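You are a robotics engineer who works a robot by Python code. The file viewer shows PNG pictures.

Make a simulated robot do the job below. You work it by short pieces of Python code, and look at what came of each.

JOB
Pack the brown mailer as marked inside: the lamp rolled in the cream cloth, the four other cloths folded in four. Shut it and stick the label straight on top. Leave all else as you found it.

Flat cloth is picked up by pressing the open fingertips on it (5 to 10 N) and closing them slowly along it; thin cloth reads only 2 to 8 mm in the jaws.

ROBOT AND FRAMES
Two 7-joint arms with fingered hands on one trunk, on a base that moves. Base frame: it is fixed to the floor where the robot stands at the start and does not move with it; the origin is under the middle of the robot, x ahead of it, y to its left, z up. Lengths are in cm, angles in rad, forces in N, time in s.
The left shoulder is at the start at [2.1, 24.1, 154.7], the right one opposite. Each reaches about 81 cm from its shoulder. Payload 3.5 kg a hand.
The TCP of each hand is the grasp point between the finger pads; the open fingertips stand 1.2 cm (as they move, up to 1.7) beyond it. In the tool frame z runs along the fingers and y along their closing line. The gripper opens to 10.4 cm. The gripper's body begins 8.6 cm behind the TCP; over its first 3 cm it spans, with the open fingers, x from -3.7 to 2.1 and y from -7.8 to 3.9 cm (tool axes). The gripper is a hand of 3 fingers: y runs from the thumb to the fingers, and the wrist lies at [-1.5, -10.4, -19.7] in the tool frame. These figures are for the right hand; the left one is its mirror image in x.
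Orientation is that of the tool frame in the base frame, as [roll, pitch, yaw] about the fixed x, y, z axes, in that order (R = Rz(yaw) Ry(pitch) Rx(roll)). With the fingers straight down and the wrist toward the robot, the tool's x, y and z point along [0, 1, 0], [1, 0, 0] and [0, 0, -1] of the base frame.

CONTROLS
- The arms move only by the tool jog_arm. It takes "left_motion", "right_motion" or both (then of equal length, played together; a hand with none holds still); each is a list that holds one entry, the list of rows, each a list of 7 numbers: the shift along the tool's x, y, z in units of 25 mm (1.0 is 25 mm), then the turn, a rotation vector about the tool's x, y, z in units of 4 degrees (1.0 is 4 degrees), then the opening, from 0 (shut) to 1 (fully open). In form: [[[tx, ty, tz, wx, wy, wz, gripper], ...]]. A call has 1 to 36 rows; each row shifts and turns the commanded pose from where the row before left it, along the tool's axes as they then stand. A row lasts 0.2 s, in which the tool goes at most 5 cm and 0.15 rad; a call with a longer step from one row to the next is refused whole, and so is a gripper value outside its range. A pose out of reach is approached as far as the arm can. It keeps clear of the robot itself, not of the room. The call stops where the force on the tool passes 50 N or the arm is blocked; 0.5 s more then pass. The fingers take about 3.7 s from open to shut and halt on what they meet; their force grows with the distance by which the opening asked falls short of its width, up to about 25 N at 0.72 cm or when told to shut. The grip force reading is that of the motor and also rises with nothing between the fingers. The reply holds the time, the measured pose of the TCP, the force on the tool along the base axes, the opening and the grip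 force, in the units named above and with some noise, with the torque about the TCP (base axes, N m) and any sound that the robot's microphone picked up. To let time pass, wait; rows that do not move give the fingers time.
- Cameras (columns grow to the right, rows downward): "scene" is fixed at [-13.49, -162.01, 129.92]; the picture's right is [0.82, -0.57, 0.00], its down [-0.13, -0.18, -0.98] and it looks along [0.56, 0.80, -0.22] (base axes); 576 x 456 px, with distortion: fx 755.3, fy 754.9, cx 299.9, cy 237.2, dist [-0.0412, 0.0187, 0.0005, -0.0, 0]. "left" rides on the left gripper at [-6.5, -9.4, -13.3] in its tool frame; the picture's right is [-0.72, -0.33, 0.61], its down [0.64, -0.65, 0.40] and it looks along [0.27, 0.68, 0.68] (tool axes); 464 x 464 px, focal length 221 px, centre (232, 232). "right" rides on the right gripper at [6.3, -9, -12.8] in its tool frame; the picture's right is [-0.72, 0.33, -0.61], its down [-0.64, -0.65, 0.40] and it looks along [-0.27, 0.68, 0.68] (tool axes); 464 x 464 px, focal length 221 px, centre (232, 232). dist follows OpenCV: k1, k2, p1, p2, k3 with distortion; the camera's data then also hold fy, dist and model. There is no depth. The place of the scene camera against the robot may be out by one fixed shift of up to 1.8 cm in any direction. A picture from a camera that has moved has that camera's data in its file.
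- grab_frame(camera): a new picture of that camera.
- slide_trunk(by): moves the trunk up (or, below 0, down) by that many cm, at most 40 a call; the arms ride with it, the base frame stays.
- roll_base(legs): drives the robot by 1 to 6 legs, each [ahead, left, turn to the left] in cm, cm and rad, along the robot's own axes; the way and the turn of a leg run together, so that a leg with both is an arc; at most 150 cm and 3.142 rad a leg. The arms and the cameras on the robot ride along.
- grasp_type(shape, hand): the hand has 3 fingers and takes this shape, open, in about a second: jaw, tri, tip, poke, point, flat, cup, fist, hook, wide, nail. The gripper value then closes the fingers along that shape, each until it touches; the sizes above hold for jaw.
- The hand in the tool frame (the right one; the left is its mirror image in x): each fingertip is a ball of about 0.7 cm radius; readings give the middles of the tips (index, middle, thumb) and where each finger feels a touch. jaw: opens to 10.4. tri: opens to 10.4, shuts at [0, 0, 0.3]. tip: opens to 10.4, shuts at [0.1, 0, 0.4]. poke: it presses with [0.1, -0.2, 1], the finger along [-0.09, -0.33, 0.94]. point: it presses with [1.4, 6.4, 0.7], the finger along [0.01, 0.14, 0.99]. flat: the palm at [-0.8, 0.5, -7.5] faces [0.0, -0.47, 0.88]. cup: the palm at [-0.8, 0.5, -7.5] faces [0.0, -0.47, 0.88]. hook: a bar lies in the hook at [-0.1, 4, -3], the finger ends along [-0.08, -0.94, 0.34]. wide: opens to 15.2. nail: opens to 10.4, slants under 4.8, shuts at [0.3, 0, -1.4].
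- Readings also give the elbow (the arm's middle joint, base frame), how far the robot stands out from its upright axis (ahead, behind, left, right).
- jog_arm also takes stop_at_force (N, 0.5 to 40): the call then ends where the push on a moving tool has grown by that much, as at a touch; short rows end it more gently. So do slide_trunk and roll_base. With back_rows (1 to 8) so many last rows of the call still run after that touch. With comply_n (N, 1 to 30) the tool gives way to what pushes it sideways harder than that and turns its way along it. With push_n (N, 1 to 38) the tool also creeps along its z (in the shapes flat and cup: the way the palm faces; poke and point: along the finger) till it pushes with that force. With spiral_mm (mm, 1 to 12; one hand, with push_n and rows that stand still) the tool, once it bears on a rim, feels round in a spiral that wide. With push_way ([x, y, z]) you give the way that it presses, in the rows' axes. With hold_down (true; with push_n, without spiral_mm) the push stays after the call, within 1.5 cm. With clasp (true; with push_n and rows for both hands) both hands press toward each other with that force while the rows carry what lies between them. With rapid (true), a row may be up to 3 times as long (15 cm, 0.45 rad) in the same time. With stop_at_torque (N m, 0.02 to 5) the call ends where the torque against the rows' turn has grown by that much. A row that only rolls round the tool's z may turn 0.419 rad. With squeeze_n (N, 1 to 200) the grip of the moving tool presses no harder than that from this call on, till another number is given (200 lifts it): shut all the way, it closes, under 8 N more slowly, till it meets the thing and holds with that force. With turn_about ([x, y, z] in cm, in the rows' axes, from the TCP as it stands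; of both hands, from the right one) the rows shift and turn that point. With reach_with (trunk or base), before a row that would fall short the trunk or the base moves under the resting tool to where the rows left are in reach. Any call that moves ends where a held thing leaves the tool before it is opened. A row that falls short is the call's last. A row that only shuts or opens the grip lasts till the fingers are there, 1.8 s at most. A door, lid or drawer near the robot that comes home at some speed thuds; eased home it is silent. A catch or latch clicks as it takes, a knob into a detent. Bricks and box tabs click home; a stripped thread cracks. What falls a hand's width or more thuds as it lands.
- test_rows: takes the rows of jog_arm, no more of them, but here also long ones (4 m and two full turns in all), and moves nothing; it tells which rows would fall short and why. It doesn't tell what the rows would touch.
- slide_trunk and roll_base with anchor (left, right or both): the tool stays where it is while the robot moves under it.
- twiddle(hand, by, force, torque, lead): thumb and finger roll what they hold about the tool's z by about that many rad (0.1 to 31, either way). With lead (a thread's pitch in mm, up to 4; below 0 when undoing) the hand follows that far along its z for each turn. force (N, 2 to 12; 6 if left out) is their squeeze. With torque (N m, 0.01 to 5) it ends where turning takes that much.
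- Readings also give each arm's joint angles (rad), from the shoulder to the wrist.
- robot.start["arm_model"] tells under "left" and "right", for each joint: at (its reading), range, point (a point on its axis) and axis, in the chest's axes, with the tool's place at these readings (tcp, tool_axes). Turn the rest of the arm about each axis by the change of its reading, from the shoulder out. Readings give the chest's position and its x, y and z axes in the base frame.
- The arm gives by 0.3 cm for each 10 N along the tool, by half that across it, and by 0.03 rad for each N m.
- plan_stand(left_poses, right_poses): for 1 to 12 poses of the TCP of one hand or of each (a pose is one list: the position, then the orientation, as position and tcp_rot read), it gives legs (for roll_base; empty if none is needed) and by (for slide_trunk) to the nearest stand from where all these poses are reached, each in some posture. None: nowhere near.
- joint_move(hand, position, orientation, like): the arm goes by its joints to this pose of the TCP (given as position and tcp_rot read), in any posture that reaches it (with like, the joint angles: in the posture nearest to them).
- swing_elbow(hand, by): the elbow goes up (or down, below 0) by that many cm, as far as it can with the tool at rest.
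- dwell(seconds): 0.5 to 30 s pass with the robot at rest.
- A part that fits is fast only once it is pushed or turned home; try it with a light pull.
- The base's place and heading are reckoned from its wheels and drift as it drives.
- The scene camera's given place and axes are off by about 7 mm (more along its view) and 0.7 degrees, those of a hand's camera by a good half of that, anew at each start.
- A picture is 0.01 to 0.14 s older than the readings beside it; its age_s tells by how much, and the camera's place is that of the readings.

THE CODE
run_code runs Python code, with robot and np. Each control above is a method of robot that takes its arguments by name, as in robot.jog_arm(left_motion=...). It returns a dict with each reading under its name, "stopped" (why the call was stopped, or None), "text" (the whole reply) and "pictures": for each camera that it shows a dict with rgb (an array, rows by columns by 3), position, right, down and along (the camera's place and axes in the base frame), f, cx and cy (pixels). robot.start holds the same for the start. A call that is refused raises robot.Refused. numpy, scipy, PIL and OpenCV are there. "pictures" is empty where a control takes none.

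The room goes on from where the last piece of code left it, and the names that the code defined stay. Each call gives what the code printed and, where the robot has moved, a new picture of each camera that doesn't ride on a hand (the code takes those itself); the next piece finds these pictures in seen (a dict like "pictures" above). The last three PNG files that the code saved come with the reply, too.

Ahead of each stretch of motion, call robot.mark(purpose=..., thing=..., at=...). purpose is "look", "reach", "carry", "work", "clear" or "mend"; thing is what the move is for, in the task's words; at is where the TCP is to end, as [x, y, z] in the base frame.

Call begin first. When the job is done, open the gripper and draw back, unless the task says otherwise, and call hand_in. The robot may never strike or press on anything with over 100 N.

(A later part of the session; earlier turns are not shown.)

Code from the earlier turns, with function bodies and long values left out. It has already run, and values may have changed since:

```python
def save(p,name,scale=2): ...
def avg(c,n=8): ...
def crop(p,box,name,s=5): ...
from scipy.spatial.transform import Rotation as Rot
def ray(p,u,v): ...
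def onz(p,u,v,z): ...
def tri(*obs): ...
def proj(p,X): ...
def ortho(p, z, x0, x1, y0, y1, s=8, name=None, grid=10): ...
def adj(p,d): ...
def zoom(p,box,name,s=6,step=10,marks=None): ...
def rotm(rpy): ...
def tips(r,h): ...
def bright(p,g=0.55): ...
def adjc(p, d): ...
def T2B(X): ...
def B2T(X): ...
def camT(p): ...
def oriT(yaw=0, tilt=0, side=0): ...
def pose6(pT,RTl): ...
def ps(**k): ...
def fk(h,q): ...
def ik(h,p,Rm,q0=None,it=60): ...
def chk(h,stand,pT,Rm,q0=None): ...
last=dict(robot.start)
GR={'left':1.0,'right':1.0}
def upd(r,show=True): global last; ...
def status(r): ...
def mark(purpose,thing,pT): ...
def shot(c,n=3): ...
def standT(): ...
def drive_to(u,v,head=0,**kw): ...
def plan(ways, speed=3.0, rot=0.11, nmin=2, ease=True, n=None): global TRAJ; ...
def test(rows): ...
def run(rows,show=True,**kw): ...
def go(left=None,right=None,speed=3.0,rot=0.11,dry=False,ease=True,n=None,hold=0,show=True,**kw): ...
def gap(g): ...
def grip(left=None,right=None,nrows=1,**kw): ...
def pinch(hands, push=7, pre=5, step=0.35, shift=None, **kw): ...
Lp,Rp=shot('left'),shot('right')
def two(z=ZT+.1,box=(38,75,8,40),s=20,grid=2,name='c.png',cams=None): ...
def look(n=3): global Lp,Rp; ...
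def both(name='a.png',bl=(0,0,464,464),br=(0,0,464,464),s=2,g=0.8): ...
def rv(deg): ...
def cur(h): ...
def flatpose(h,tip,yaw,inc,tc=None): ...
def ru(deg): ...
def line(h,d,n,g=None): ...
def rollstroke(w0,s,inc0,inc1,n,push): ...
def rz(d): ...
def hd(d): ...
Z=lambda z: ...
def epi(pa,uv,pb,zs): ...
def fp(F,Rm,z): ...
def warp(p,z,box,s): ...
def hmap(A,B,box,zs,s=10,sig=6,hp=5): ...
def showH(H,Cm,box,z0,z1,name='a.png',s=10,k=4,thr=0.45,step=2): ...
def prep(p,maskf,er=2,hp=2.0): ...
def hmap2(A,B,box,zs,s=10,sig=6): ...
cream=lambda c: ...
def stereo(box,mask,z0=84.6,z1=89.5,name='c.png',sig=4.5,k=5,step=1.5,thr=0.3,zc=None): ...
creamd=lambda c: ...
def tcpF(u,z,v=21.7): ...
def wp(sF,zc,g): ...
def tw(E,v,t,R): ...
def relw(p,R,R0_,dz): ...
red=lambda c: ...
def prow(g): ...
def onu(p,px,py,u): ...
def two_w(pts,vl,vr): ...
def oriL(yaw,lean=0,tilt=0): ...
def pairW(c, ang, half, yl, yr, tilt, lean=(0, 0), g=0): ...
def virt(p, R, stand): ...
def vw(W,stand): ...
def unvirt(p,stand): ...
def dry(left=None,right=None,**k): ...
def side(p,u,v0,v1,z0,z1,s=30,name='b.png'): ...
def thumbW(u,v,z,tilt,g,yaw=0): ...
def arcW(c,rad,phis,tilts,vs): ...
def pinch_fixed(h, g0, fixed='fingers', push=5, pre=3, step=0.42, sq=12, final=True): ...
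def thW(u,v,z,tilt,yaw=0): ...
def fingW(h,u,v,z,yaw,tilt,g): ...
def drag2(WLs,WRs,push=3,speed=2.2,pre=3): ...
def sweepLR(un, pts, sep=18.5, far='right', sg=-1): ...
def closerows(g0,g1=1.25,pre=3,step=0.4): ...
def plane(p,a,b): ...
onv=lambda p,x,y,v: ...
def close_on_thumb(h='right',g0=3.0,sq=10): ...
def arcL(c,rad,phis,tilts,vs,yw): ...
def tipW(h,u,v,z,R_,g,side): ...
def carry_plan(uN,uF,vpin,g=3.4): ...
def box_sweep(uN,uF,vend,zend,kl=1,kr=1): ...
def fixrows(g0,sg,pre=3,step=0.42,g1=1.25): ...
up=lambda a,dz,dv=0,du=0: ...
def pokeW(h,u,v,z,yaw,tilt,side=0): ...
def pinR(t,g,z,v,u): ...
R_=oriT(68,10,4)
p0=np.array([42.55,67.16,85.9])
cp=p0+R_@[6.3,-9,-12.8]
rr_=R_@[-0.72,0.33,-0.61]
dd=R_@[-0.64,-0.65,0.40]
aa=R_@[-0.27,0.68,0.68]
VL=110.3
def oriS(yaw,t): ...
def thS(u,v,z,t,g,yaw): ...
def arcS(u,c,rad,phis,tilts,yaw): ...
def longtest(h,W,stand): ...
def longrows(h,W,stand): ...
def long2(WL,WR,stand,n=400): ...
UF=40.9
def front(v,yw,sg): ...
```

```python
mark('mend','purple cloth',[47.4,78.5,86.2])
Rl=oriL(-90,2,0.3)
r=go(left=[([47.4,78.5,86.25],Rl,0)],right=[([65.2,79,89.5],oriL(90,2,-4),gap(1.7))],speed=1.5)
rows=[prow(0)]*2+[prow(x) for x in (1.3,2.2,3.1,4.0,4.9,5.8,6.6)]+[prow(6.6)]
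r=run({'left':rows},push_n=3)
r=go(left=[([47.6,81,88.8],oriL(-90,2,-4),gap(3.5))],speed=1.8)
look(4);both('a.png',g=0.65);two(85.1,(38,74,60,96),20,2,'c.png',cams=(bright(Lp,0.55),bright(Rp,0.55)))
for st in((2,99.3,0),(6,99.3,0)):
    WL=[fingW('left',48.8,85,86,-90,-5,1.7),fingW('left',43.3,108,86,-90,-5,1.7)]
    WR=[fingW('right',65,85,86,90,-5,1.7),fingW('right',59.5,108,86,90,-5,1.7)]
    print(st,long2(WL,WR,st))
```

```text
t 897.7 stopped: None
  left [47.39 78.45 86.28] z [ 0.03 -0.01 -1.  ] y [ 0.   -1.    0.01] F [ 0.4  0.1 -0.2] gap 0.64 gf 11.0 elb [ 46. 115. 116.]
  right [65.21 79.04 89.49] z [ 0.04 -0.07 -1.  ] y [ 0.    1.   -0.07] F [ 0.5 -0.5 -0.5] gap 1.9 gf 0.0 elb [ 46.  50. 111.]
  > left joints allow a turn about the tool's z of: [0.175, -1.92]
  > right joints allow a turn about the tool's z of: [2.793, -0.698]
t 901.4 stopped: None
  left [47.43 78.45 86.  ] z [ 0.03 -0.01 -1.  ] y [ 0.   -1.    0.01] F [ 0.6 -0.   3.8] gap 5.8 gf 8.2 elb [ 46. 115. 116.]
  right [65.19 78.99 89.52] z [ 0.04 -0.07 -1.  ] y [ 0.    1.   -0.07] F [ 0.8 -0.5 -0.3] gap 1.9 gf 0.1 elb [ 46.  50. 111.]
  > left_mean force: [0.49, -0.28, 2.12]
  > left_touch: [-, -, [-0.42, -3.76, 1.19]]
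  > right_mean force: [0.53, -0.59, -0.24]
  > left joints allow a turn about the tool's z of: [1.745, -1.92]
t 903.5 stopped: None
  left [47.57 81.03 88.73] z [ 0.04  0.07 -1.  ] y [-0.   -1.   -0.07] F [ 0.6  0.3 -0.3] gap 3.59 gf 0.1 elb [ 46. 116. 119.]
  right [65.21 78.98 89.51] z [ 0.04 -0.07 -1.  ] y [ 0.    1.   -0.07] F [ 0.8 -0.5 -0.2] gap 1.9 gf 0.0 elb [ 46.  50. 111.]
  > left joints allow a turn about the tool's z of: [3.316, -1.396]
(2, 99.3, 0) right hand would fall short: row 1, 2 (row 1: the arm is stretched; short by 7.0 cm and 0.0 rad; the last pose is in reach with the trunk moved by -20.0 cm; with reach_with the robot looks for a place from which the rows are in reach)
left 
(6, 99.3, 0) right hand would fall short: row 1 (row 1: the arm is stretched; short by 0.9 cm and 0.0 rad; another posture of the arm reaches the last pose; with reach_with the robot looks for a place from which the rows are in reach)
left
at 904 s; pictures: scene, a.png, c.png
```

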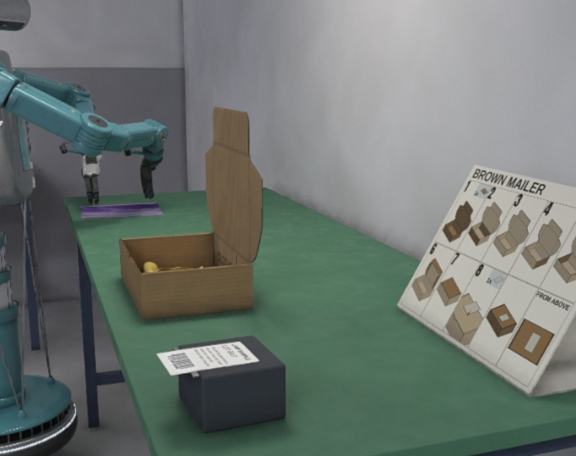

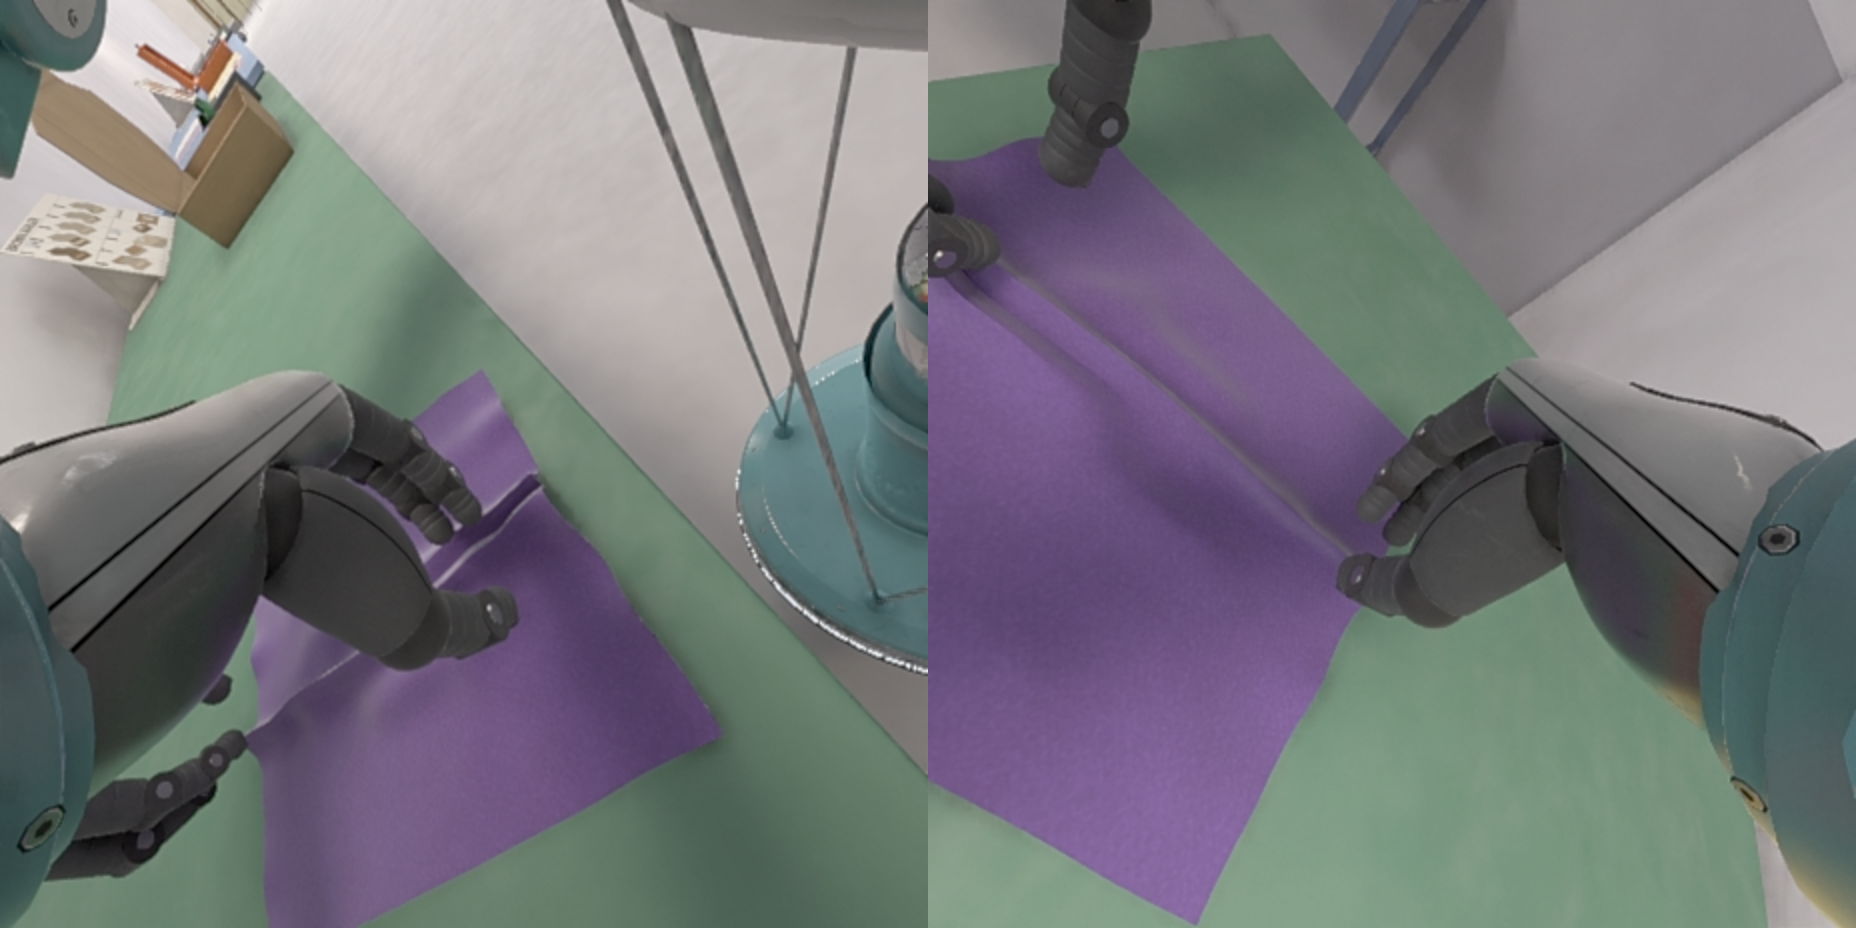

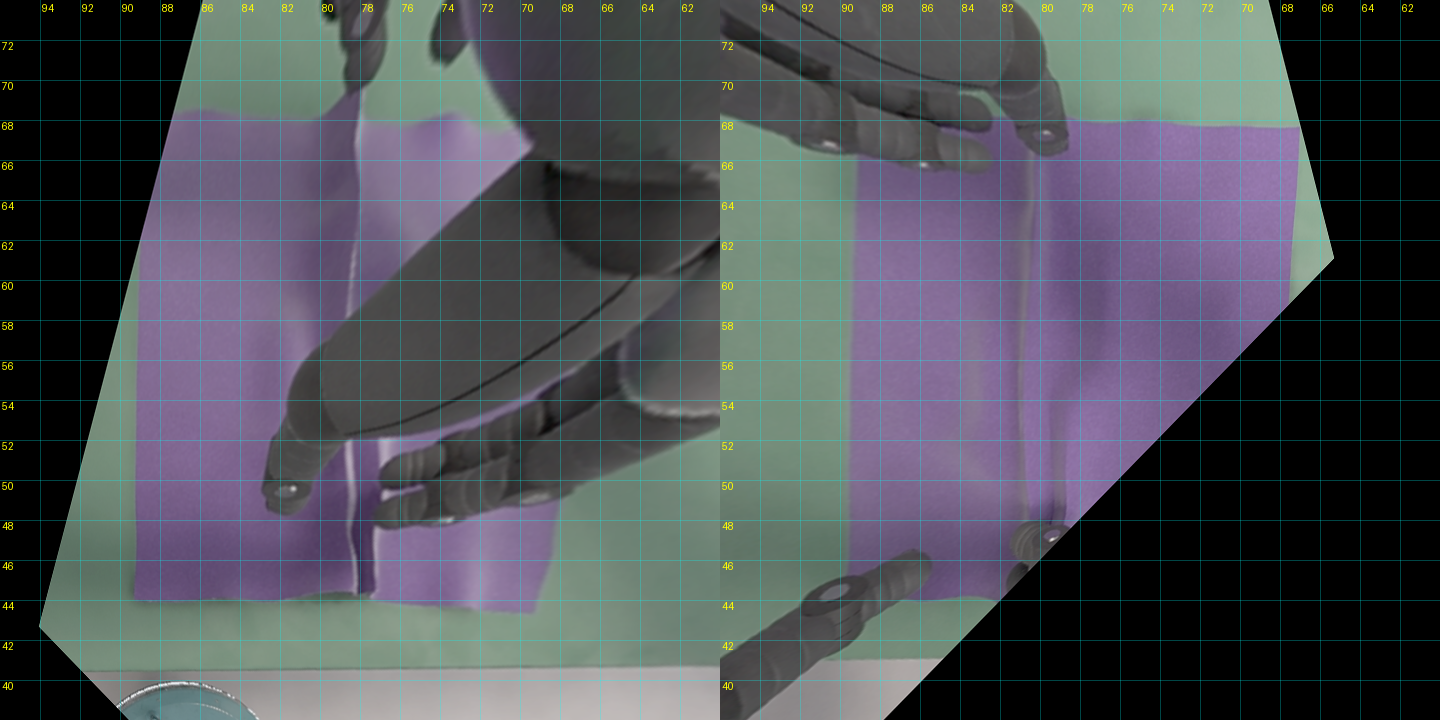

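```python
PL=lambda u,v,z:fingW('left',u,v,z,-30,-4,1.7);PR=lambda u,v,z:fingW('right',u,v,z,30,-4,1.7)
for st in((3,99.3,0),(5,98,0)):
    print(st,long2([PL(55,85.8,89),PL(55,85.8,86),PL(49.6,108.3,86)],[PR(55,70.5,89),PR(55,70.5,86),PR(49.6,90.5,86)],st))
WL=[([50,85,90.5],oriT(-60,-4),gap(2.2)),PL(55,85.8,89)];WR=[([61,73,90.5],oriT(60,-4),gap(1.7)),PR(55,70.5,89)]
print(dry(WL,WR))
```

```text
(3, 99.3, 0) OK
(5, 98, 0) OK
OK
at 904 s; pictures: scene
```

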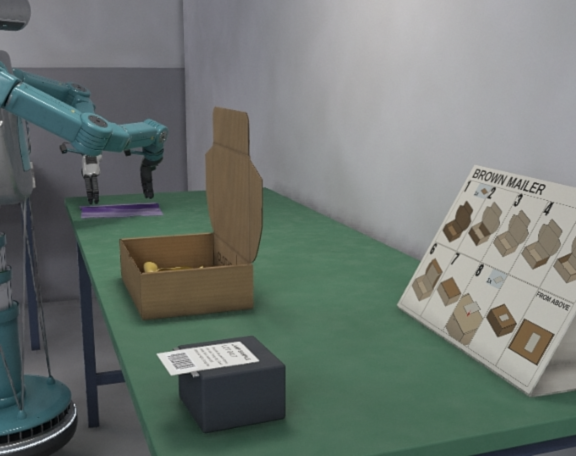

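```python
mark('reach','purple cloth',PR(55,70.5,86)[0])
r=go(left=WL,right=WR,speed=2.6,rot=0.13)
r=drive_to(3.2,99,0,anchor='both')
look(4);both('a.png',g=0.65);two(85.1,(38,74,60,96),20,2,'c.png',cams=(bright(Lp,0.55),bright(Rp,0.55)))
```

```text
t 906.2 stopped: None
  left [53.53 86.42 89.49] z [-0.06  0.04 -1.  ] y [ 0.86 -0.5  -0.08] F [ 0.7 -0.3 -0.4] gap 1.79 gf 0.0 elb [ 42. 119. 115.]
  right [53.55 69.97 89.46] z [-0.06 -0.03 -1.  ] y [ 0.86  0.5  -0.07] F [ 1.4 -0.1  0.2] gap 1.9 gf 0.1 elb [ 36.  38. 106.]
  > left joints allow a turn about the tool's z of: [3.84, -1.92]
  > right joints allow a turn about the tool's z of: [0.873, -3.84]
t 912.0 stopped: None
  left [53.56 86.51 89.48] z [-0.07  0.04 -1.  ] y [ 0.87 -0.49 -0.08] F [ 0.6  0.1 -0.3] gap 1.81 gf 0.0 elb [ 35. 117. 114.]
  right [53.59 70.1  89.44] z [-0.06 -0.04 -1.  ] y [ 0.86  0.5  -0.07] F [ 1.  -0.6  0.1] gap 1.9 gf 0.0 elb [ 22.  51. 114.]
stand (array([ 3.063, 99.479]), np.float64(0.004564238155118416)) [32.09, 94.09, 126.45]
at 912 s; pictures: scene, a.png, c.png
```

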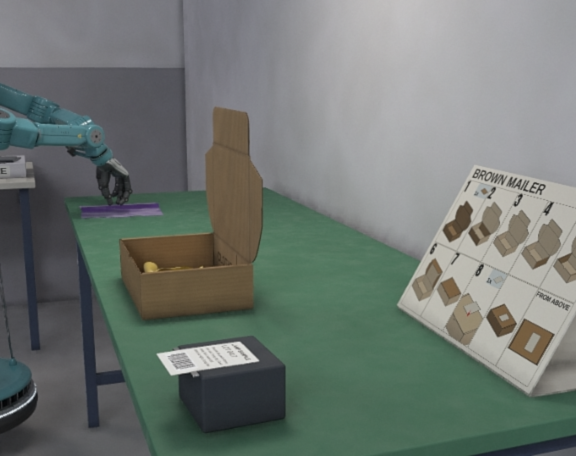

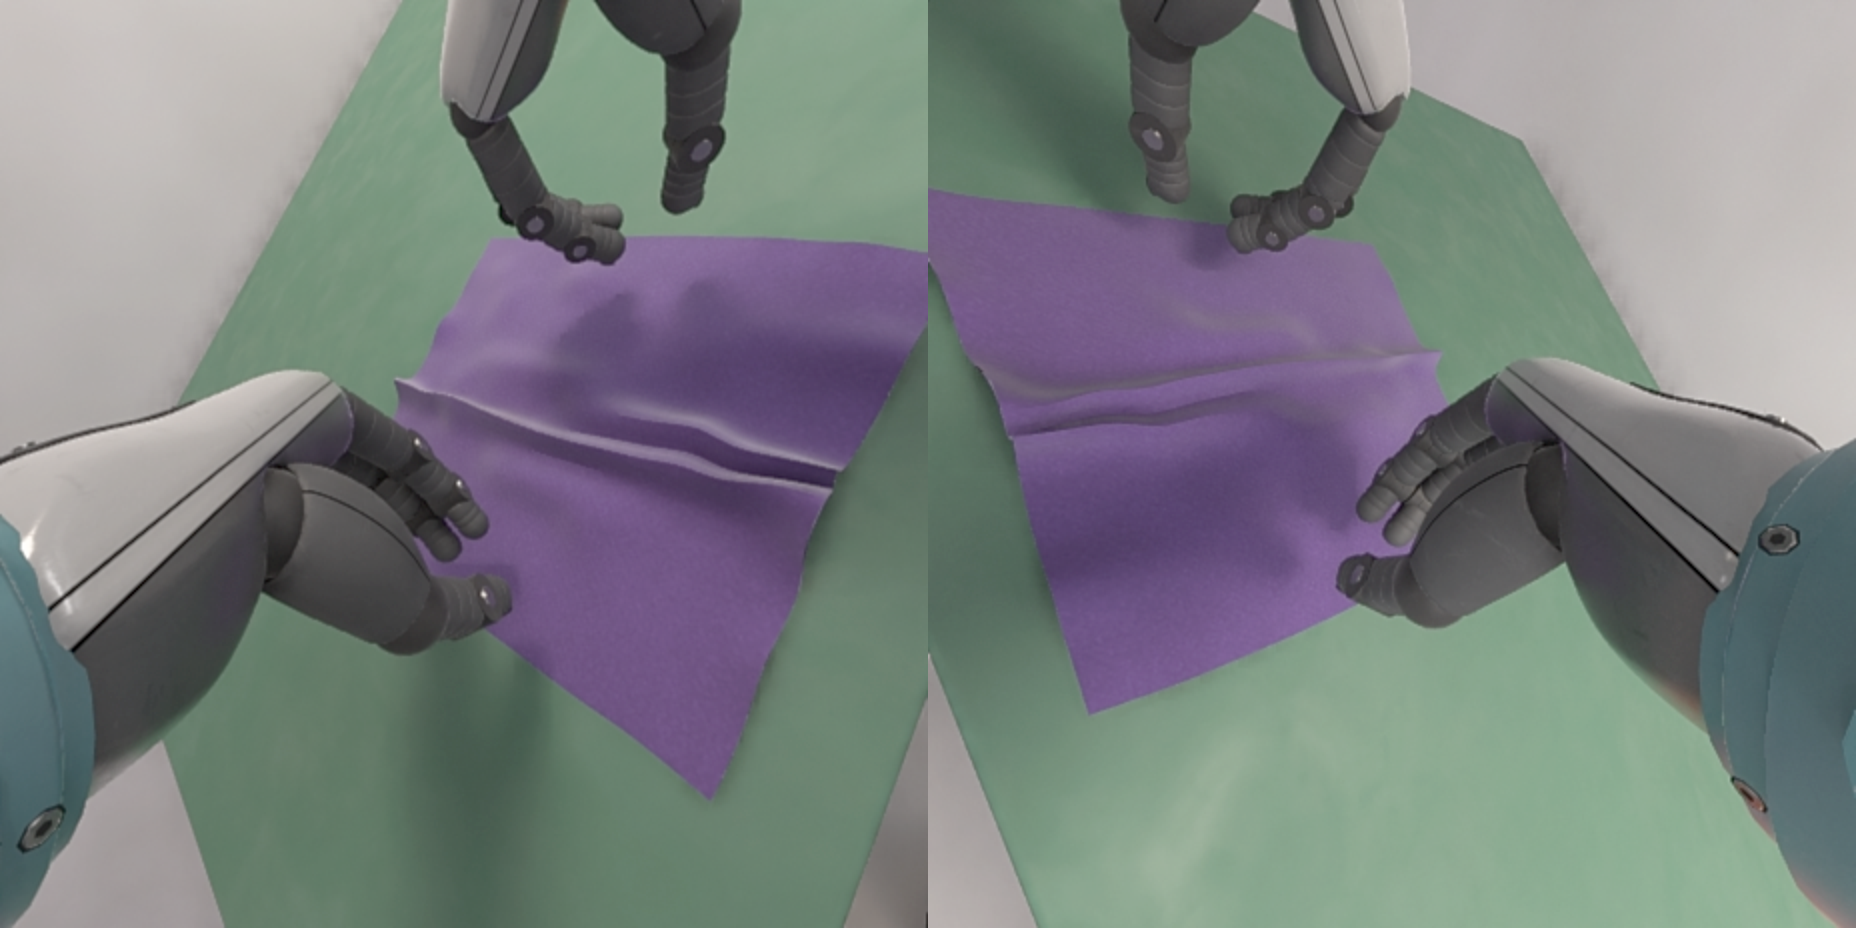

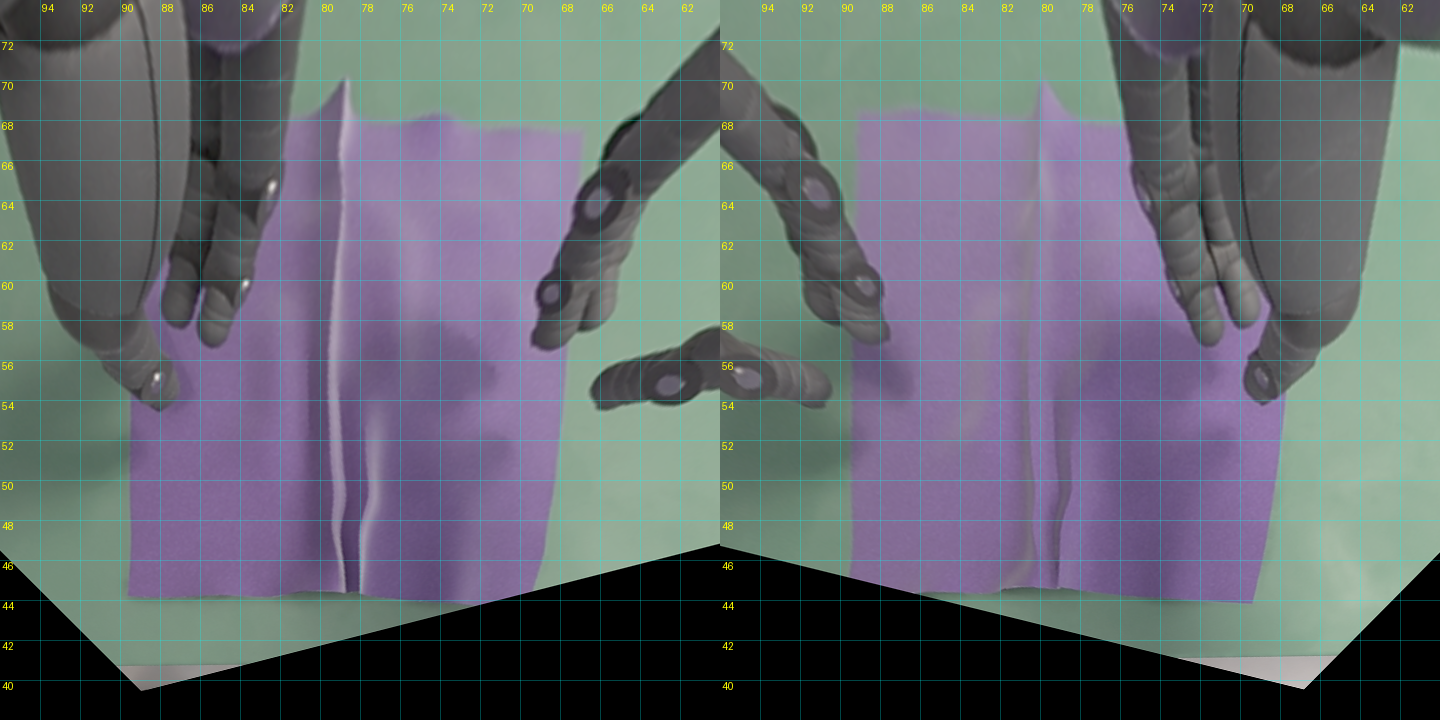

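```python
PL=lambda u,v,z:fingW('left',u,v,z,-30,-8,1.7);PR=lambda u,v,z:fingW('right',u,v,z,30,-8,1.7)
r=go(left=[PL(53,85.5,87.3),PL(53,85.5,85.95)],right=[PR(53,70.3,87.3),PR(53,70.3,85.95)],speed=1.4)
mark('work','purple cloth',PR(47.7,90.5,86)[0])
r=drag2([PL(53,88.3,85.9)],[PR(53,70.3,85.9)],push=4.5,speed=0.8,pre=3)
look(3);two(85.1,(38,74,60,96),20,2,'b.png',cams=(bright(Lp,0.55),bright(Rp,0.55)))
print([B2T(x).round(2) for x in tips(last,'left')],[B2T(x).round(2) for x in tips(last,'right')])
```

```text
t 913.3 stopped: None
  left [51.56 86.08 86.48] z [-0.12  0.07 -0.99] y [ 0.86 -0.5  -0.14] F [ 0.9 -0.1 -0.5] gap 1.81 gf 0.2 elb [ 34. 116. 113.]
  right [51.55 69.74 86.5 ] z [-0.12 -0.07 -0.99] y [ 0.86  0.49 -0.13] F [ 0.9 -0.8  0.4] gap 1.9 gf 0.0 elb [ 21.  52. 113.]
  > left joints allow a turn about the tool's z of: [0.873, -0.698]
  > right joints allow a turn about the tool's z of: [3.142, -1.571]
t 915.5 stopped: None
  left [51.51 88.69 86.16] z [-0.12  0.07 -0.99] y [ 0.86 -0.49 -0.14] F [ 0.7 -1.4  4.5] gap 1.79 gf 0.0 elb [ 35. 119. 113.]
  right [51.57 69.86 86.21] z [-0.12 -0.07 -0.99] y [ 0.86  0.5  -0.14] F [ 0.6 -0.8  4.1] gap 1.66 gf 0.1 elb [ 22.  52. 113.]
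  > left joints allow a turn about the tool's z of: [1.047, -0.873]
  > right joints allow a turn about the tool's z of: [2.967, -1.571]
[array([52.52, 87.52, 85.78]), array([53.35, 89.  , 85.73]), array([50.05, 89.5 , 86.31])] [array([52.53, 71.09, 85.82]), array([53.31, 69.65, 85.86]), array([50.13, 69.01, 86.31])]
at 916 s; pictures: scene, b.png
```

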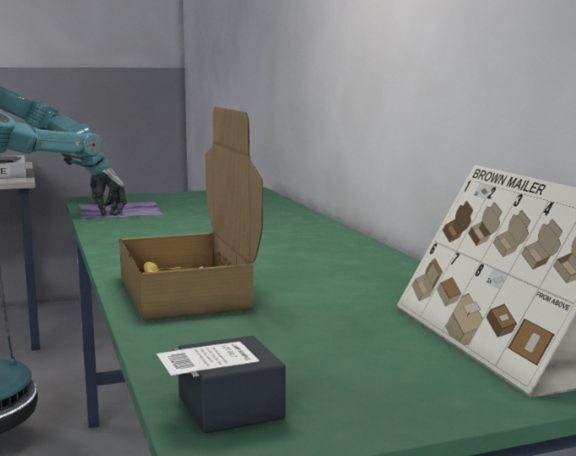

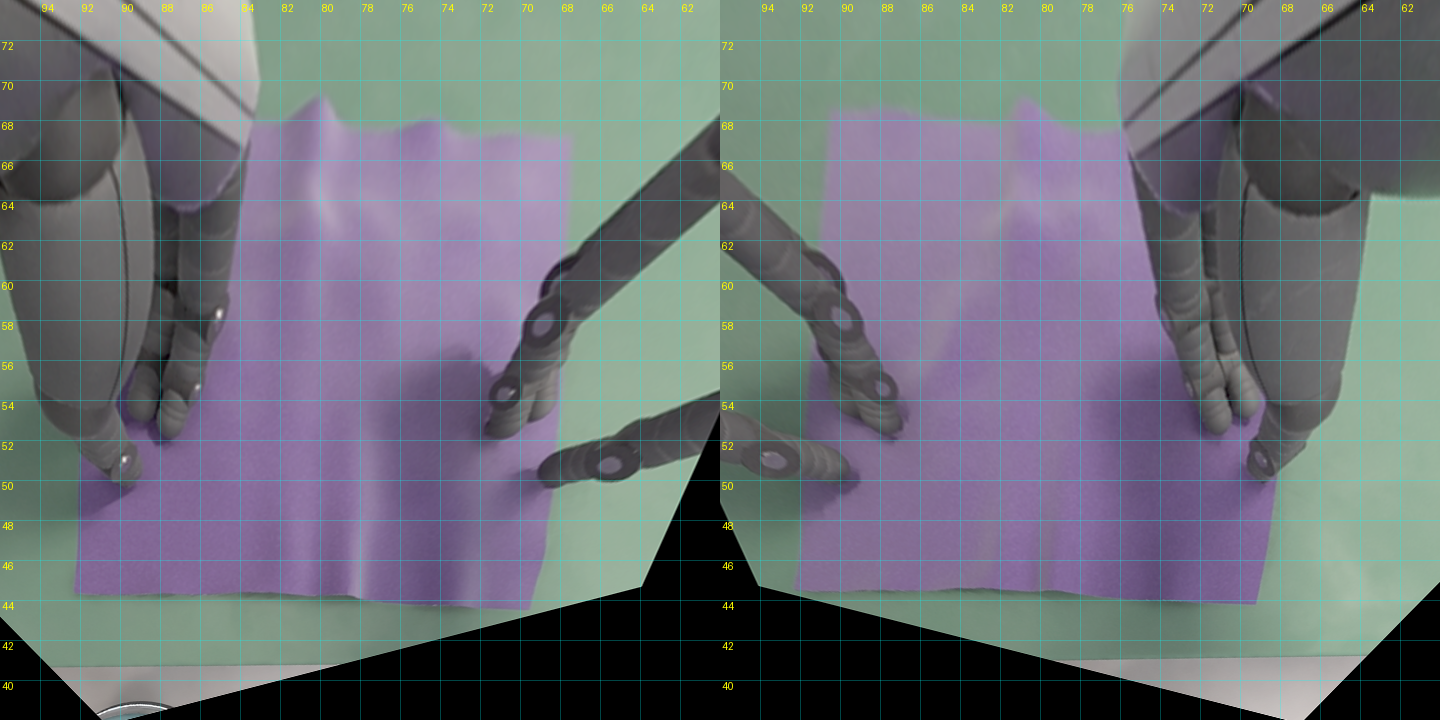

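```python
r=drag2([PL(48.0,106.7,85.85)],[PR(48.7,88.7,85.9)],push=3.5,speed=1.8,pre=1)
look(3);both('a.png',g=0.65);two(85.05,(34,70,82,118),20,2,'c.png',cams=(bright(Lp,0.55),bright(Rp,0.55)))
print([B2T(x).round(2) for x in tips(last,'left')],[B2T(x).round(2) for x in tips(last,'right')])
```

```text
t 918.8 stopped: None
  left [ 46.54 107.3   86.26] z [-0.12  0.07 -0.99] y [ 0.86 -0.49 -0.14] F [ 1.  -1.1  2.7] gap 1.83 gf 0.0 elb [ 30. 138. 112.]
  right [47.26 88.13 86.16] z [-0.12 -0.07 -0.99] y [ 0.86  0.5  -0.14] F [ 1.2 -2.2  6.5] gap 1.53 gf 0.0 elb [ 26.  60. 107.]
  > left joints allow a turn about the tool's z of: [2.269, -2.967]
  > right joints allow a turn about the tool's z of: [1.222, -2.443]
[array([ 47.55, 106.14,  85.78]), array([ 48.37, 107.63,  85.74]), array([ 45.07, 108.11,  86.32])] [array([48.22, 89.36, 85.9 ]), array([48.99, 87.93, 85.93]), array([45.82, 87.28, 86.38])]
at 919 s; pictures: scene, a.png, c.png
```

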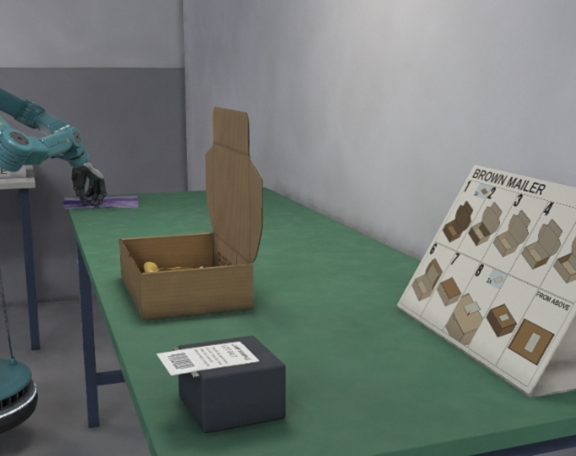

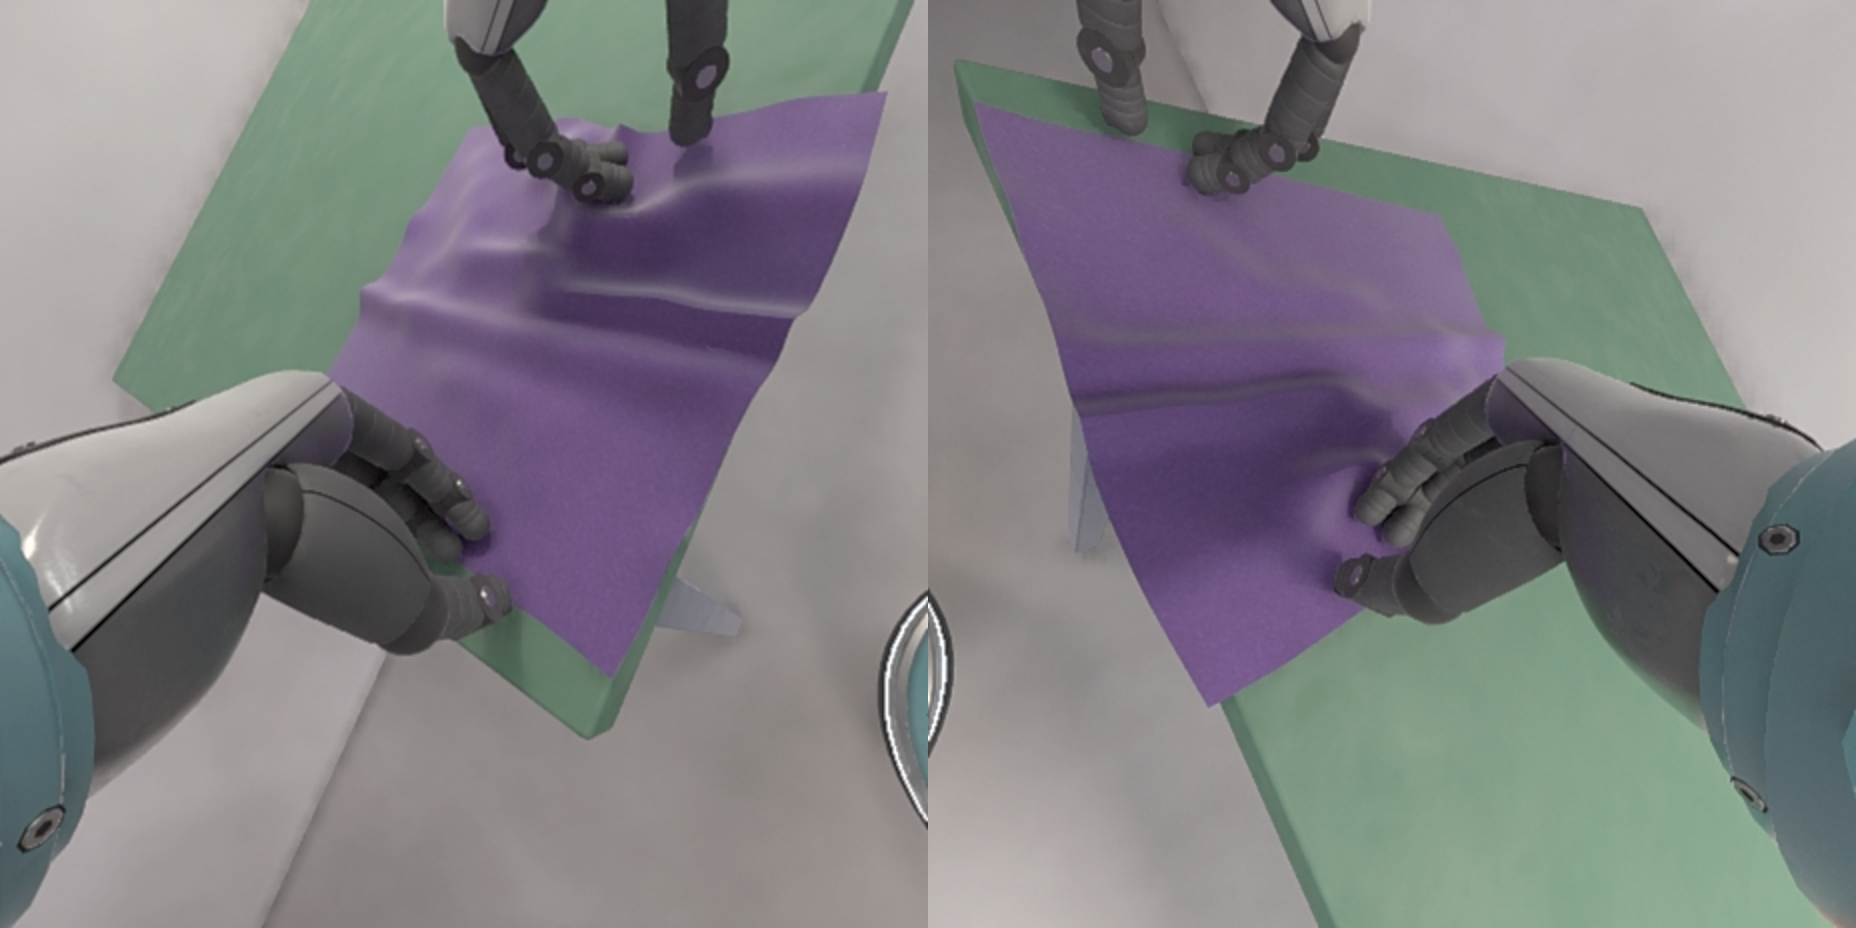

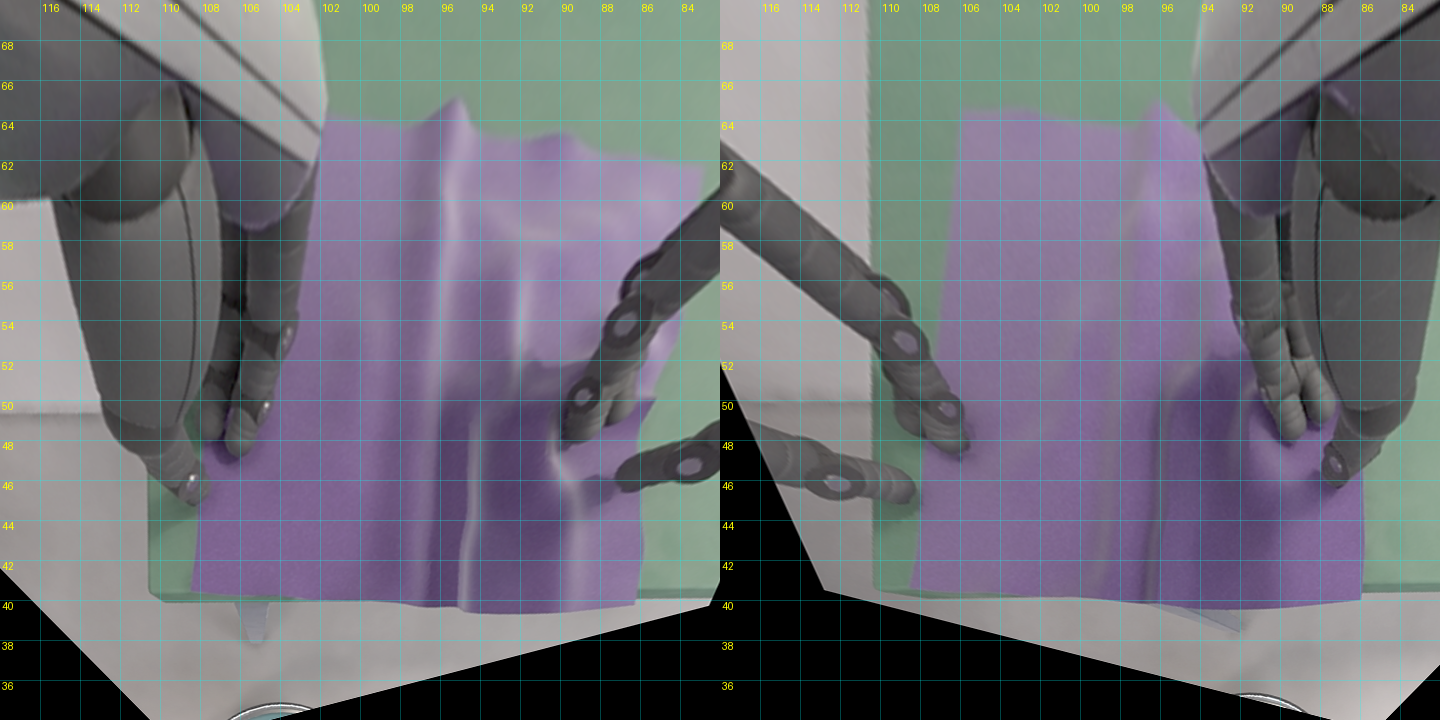

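```python
mark('work','purple cloth',PL(52,108.6,86)[0])
WL=[PL(48.2,106.5,87.4),PL(53,103.5,87.6),PL(54.5,102.8,85.9)]
WR=[PR(48.6,88.7,87.8),PR(46,88.5,90),fingW('right',43,89,91.5,25,5,3)]
r=go(left=WL,right=WR,speed=1.8)
r=drag2([fingW('left',52.9,108.5,85.85,-24,-8,1.7)],None,push=4,speed=0.9,pre=3)
look(3);both('a.png',g=0.65);two(85.05,(34,70,82,118),20,2,'c.png',cams=(bright(Lp,0.55),bright(Rp,0.55)))
print([B2T(x).round(2) for x in tips(last,'left')])
```

```text
t 921.1 stopped: None
  left [ 53.03 103.39  86.43] z [-0.12  0.07 -0.99] y [ 0.86 -0.49 -0.14] F [-0.1 -0.1 -0.7] gap 1.82 gf 0.1 elb [ 34. 132. 113.]
  right [40.84 88.29 91.83] z [ 0.07  0.03 -1.  ] y [0.91 0.42 0.08] F [ 1.2 -0.3 -0.2] gap 3.15 gf 0.1 elb [ 21.  56. 106.]
  > left joints allow a turn about the tool's z of: [1.396, -1.92]
  > right joints allow a turn about the tool's z of: [0.873, -4.189]
t 924.0 stopped: None
  left [ 51.49 108.92  86.34] z [-0.13  0.05 -0.99] y [ 0.9  -0.41 -0.14] F [ 0.1 -0.7  2.4] gap 1.85 gf 0.1 elb [ 31. 137. 113.]
  right [40.85 88.27 91.82] z [ 0.07  0.03 -1.  ] y [0.9  0.42 0.07] F [ 1.5 -0.5 -0.3] gap 3.16 gf 0.0 elb [ 21.  56. 106.]
  > left joints allow a turn about the tool's z of: [1.745, -2.269]
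[array([ 52.6 , 107.76,  85.87]), array([ 53.28, 109.41,  85.67]), array([ 49.94, 109.58,  86.26])]
at 924 s; pictures: scene, a.png, c.png
```

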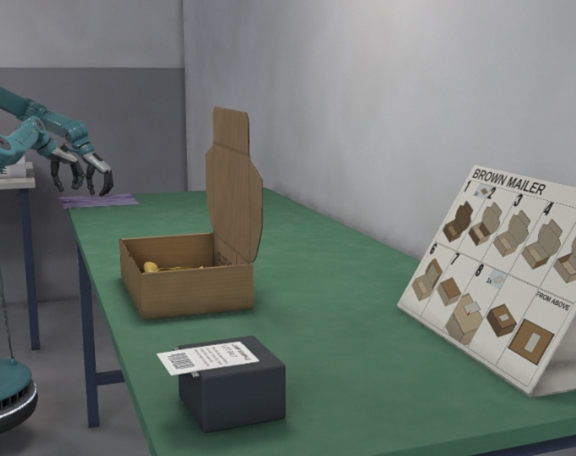

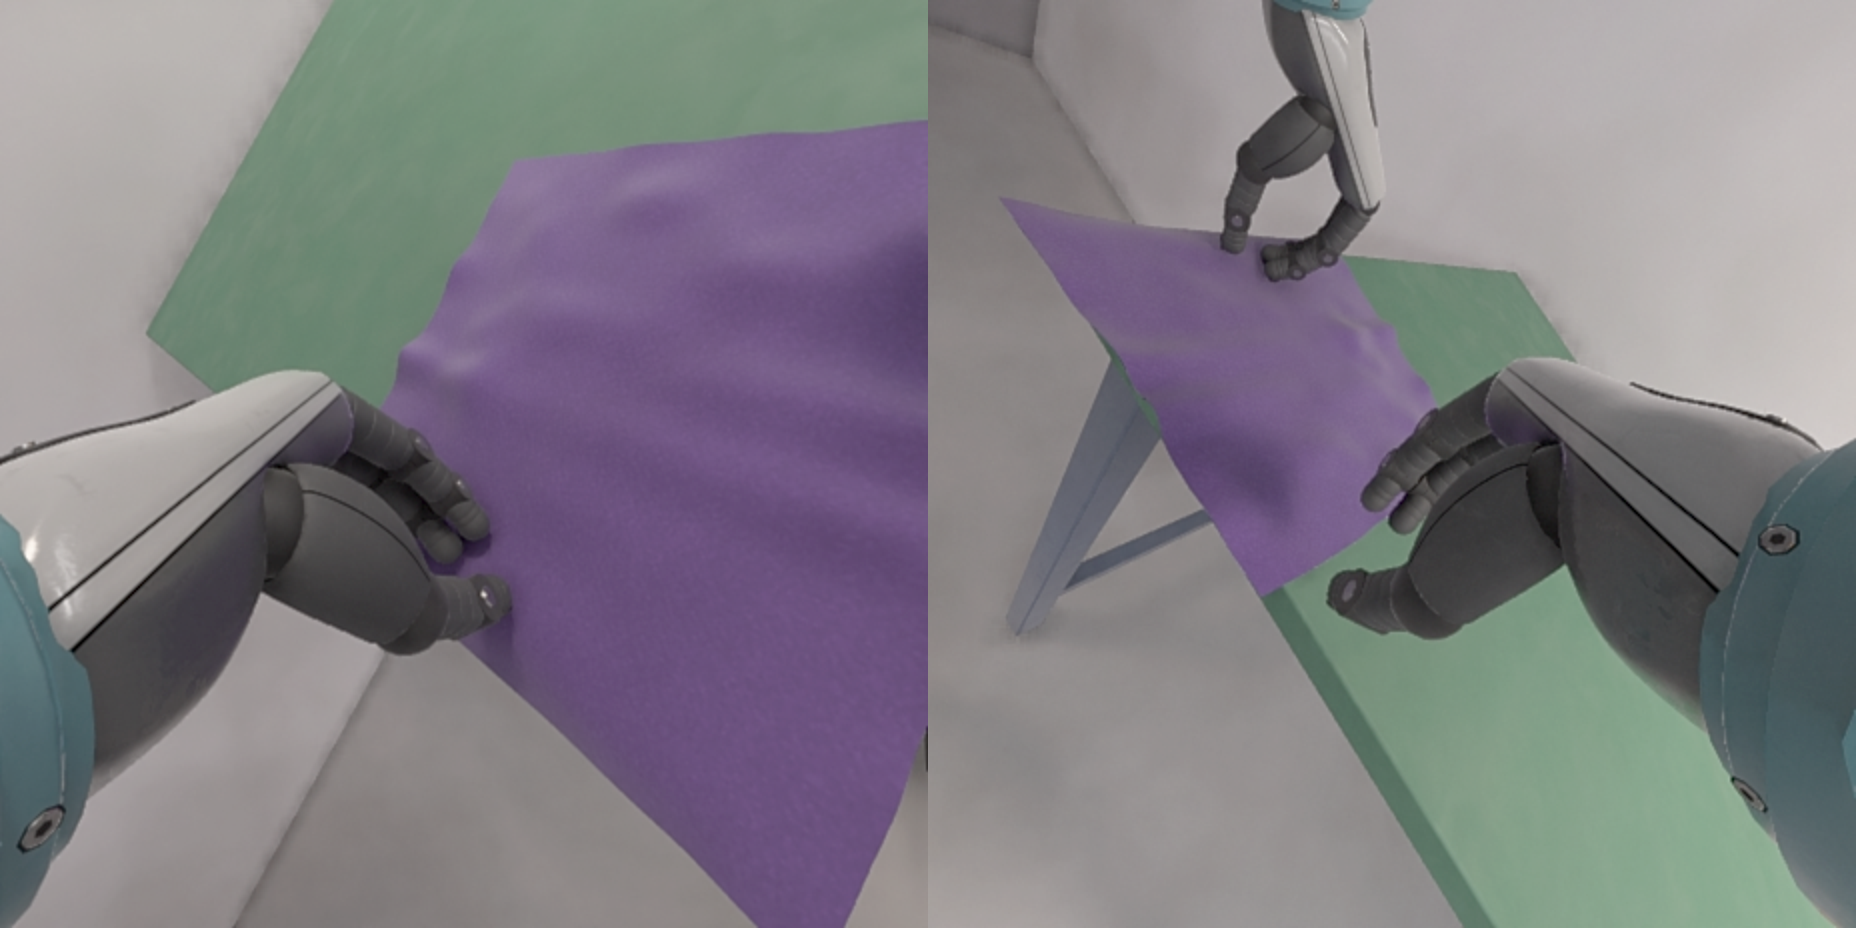

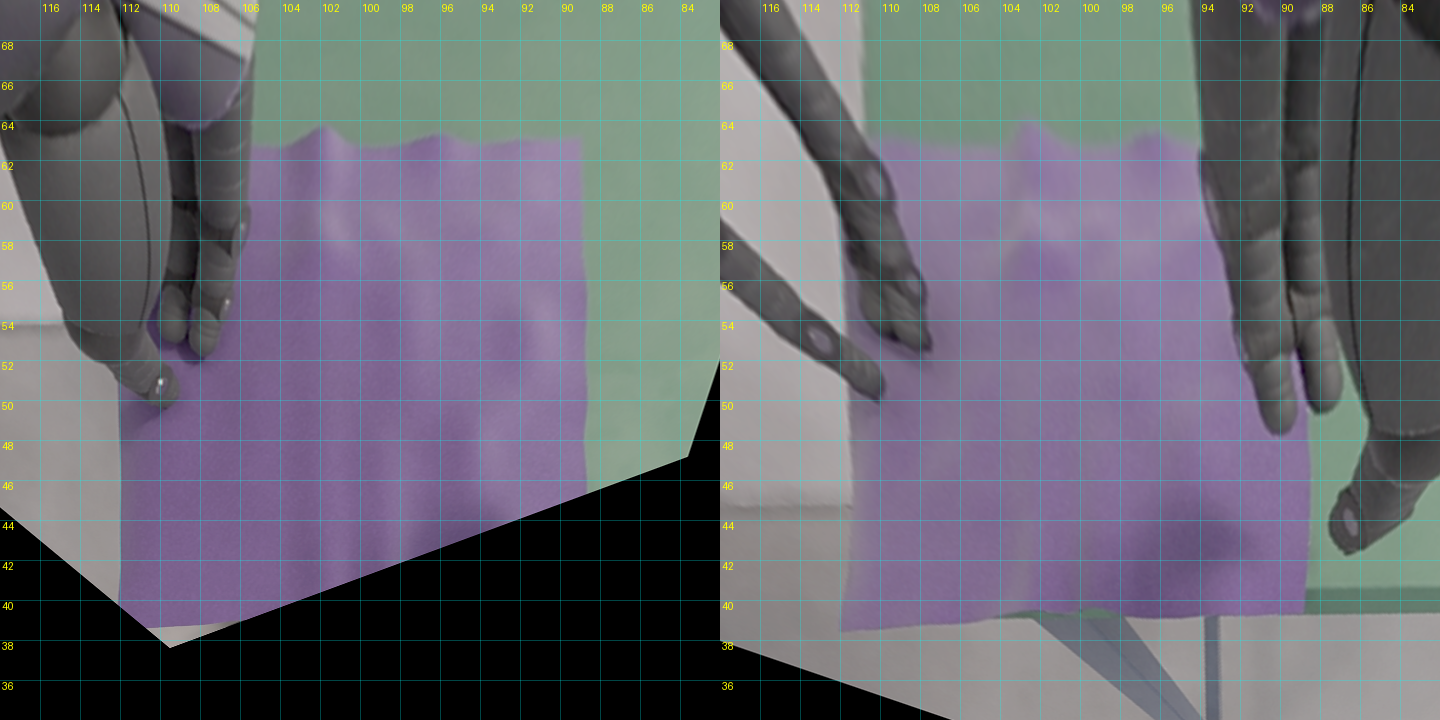

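```python
r=drag2([fingW('left',52.2,109.05,85.85,-24,-8,1.7)],None,push=3.5,speed=0.5,pre=1)
UF=40.6;vl,vr=107.8,92.2
WL=[fingW('left',52.0,109.1,88,-24,-8,1.9),([43,110,92],oriT(-24,15),gap(3.5)),([35.5,109.2,89.5],oriT(-20,45),gap(4.6)),([33.6,108.8,85.8],oriT(-20,60),gap(4.6))]
WR=[([40.6,88.4,91.8],oriT(25,7),gap(3.3)),([38.5,89.3,91.5],oriT(24,20),gap(3.8)),([35.3,90.8,89.5],oriT(20,45),gap(4.6)),([33.6,91.2,85.8],oriT(20,60),gap(4.6))]
print(dry(WL,WR))
mark('reach','purple cloth',[41,92.5,87])
r=go(left=WL,right=WR,speed=2.8,rot=0.13)
look(4);both('a.png',g=0.65)
```

```text
t 925.5 stopped: None
  left [ 50.7  109.38  86.47] z [-0.13  0.06 -0.99] y [ 0.9  -0.4  -0.14] F [0.8 0.  2. ] gap 1.76 gf 0.1 elb [ 31. 138. 113.]
  right [40.85 88.27 91.82] z [ 0.07  0.03 -1.  ] y [0.9  0.42 0.07] F [ 1.4 -0.5 -0.2] gap 3.16 gf 0.0 elb [ 21.  56. 106.]
  > left joints allow a turn about the tool's z of: [1.92, -2.269]
OK
t 928.4 stopped: None
  left [ 33.54 108.89  85.69] z [ 0.81 -0.29 -0.5 ] y [ 0.47 -0.17  0.87] F [0.5 2.5 0.6] gap 4.65 gf 0.0 elb [ 13. 141. 102.]
  right [33.61 91.25 85.78] z [ 0.82  0.29 -0.49] y [0.46 0.17 0.87] F [0.2 0.1 0.1] gap 4.62 gf 0.1 elb [  6.  59. 101.]
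  > left joints allow a turn about the tool's z of: [1.396, -1.396]
  > right joints allow a turn about the tool's z of: [1.047, -1.222]
at 928 s; pictures: scene, a.png
```

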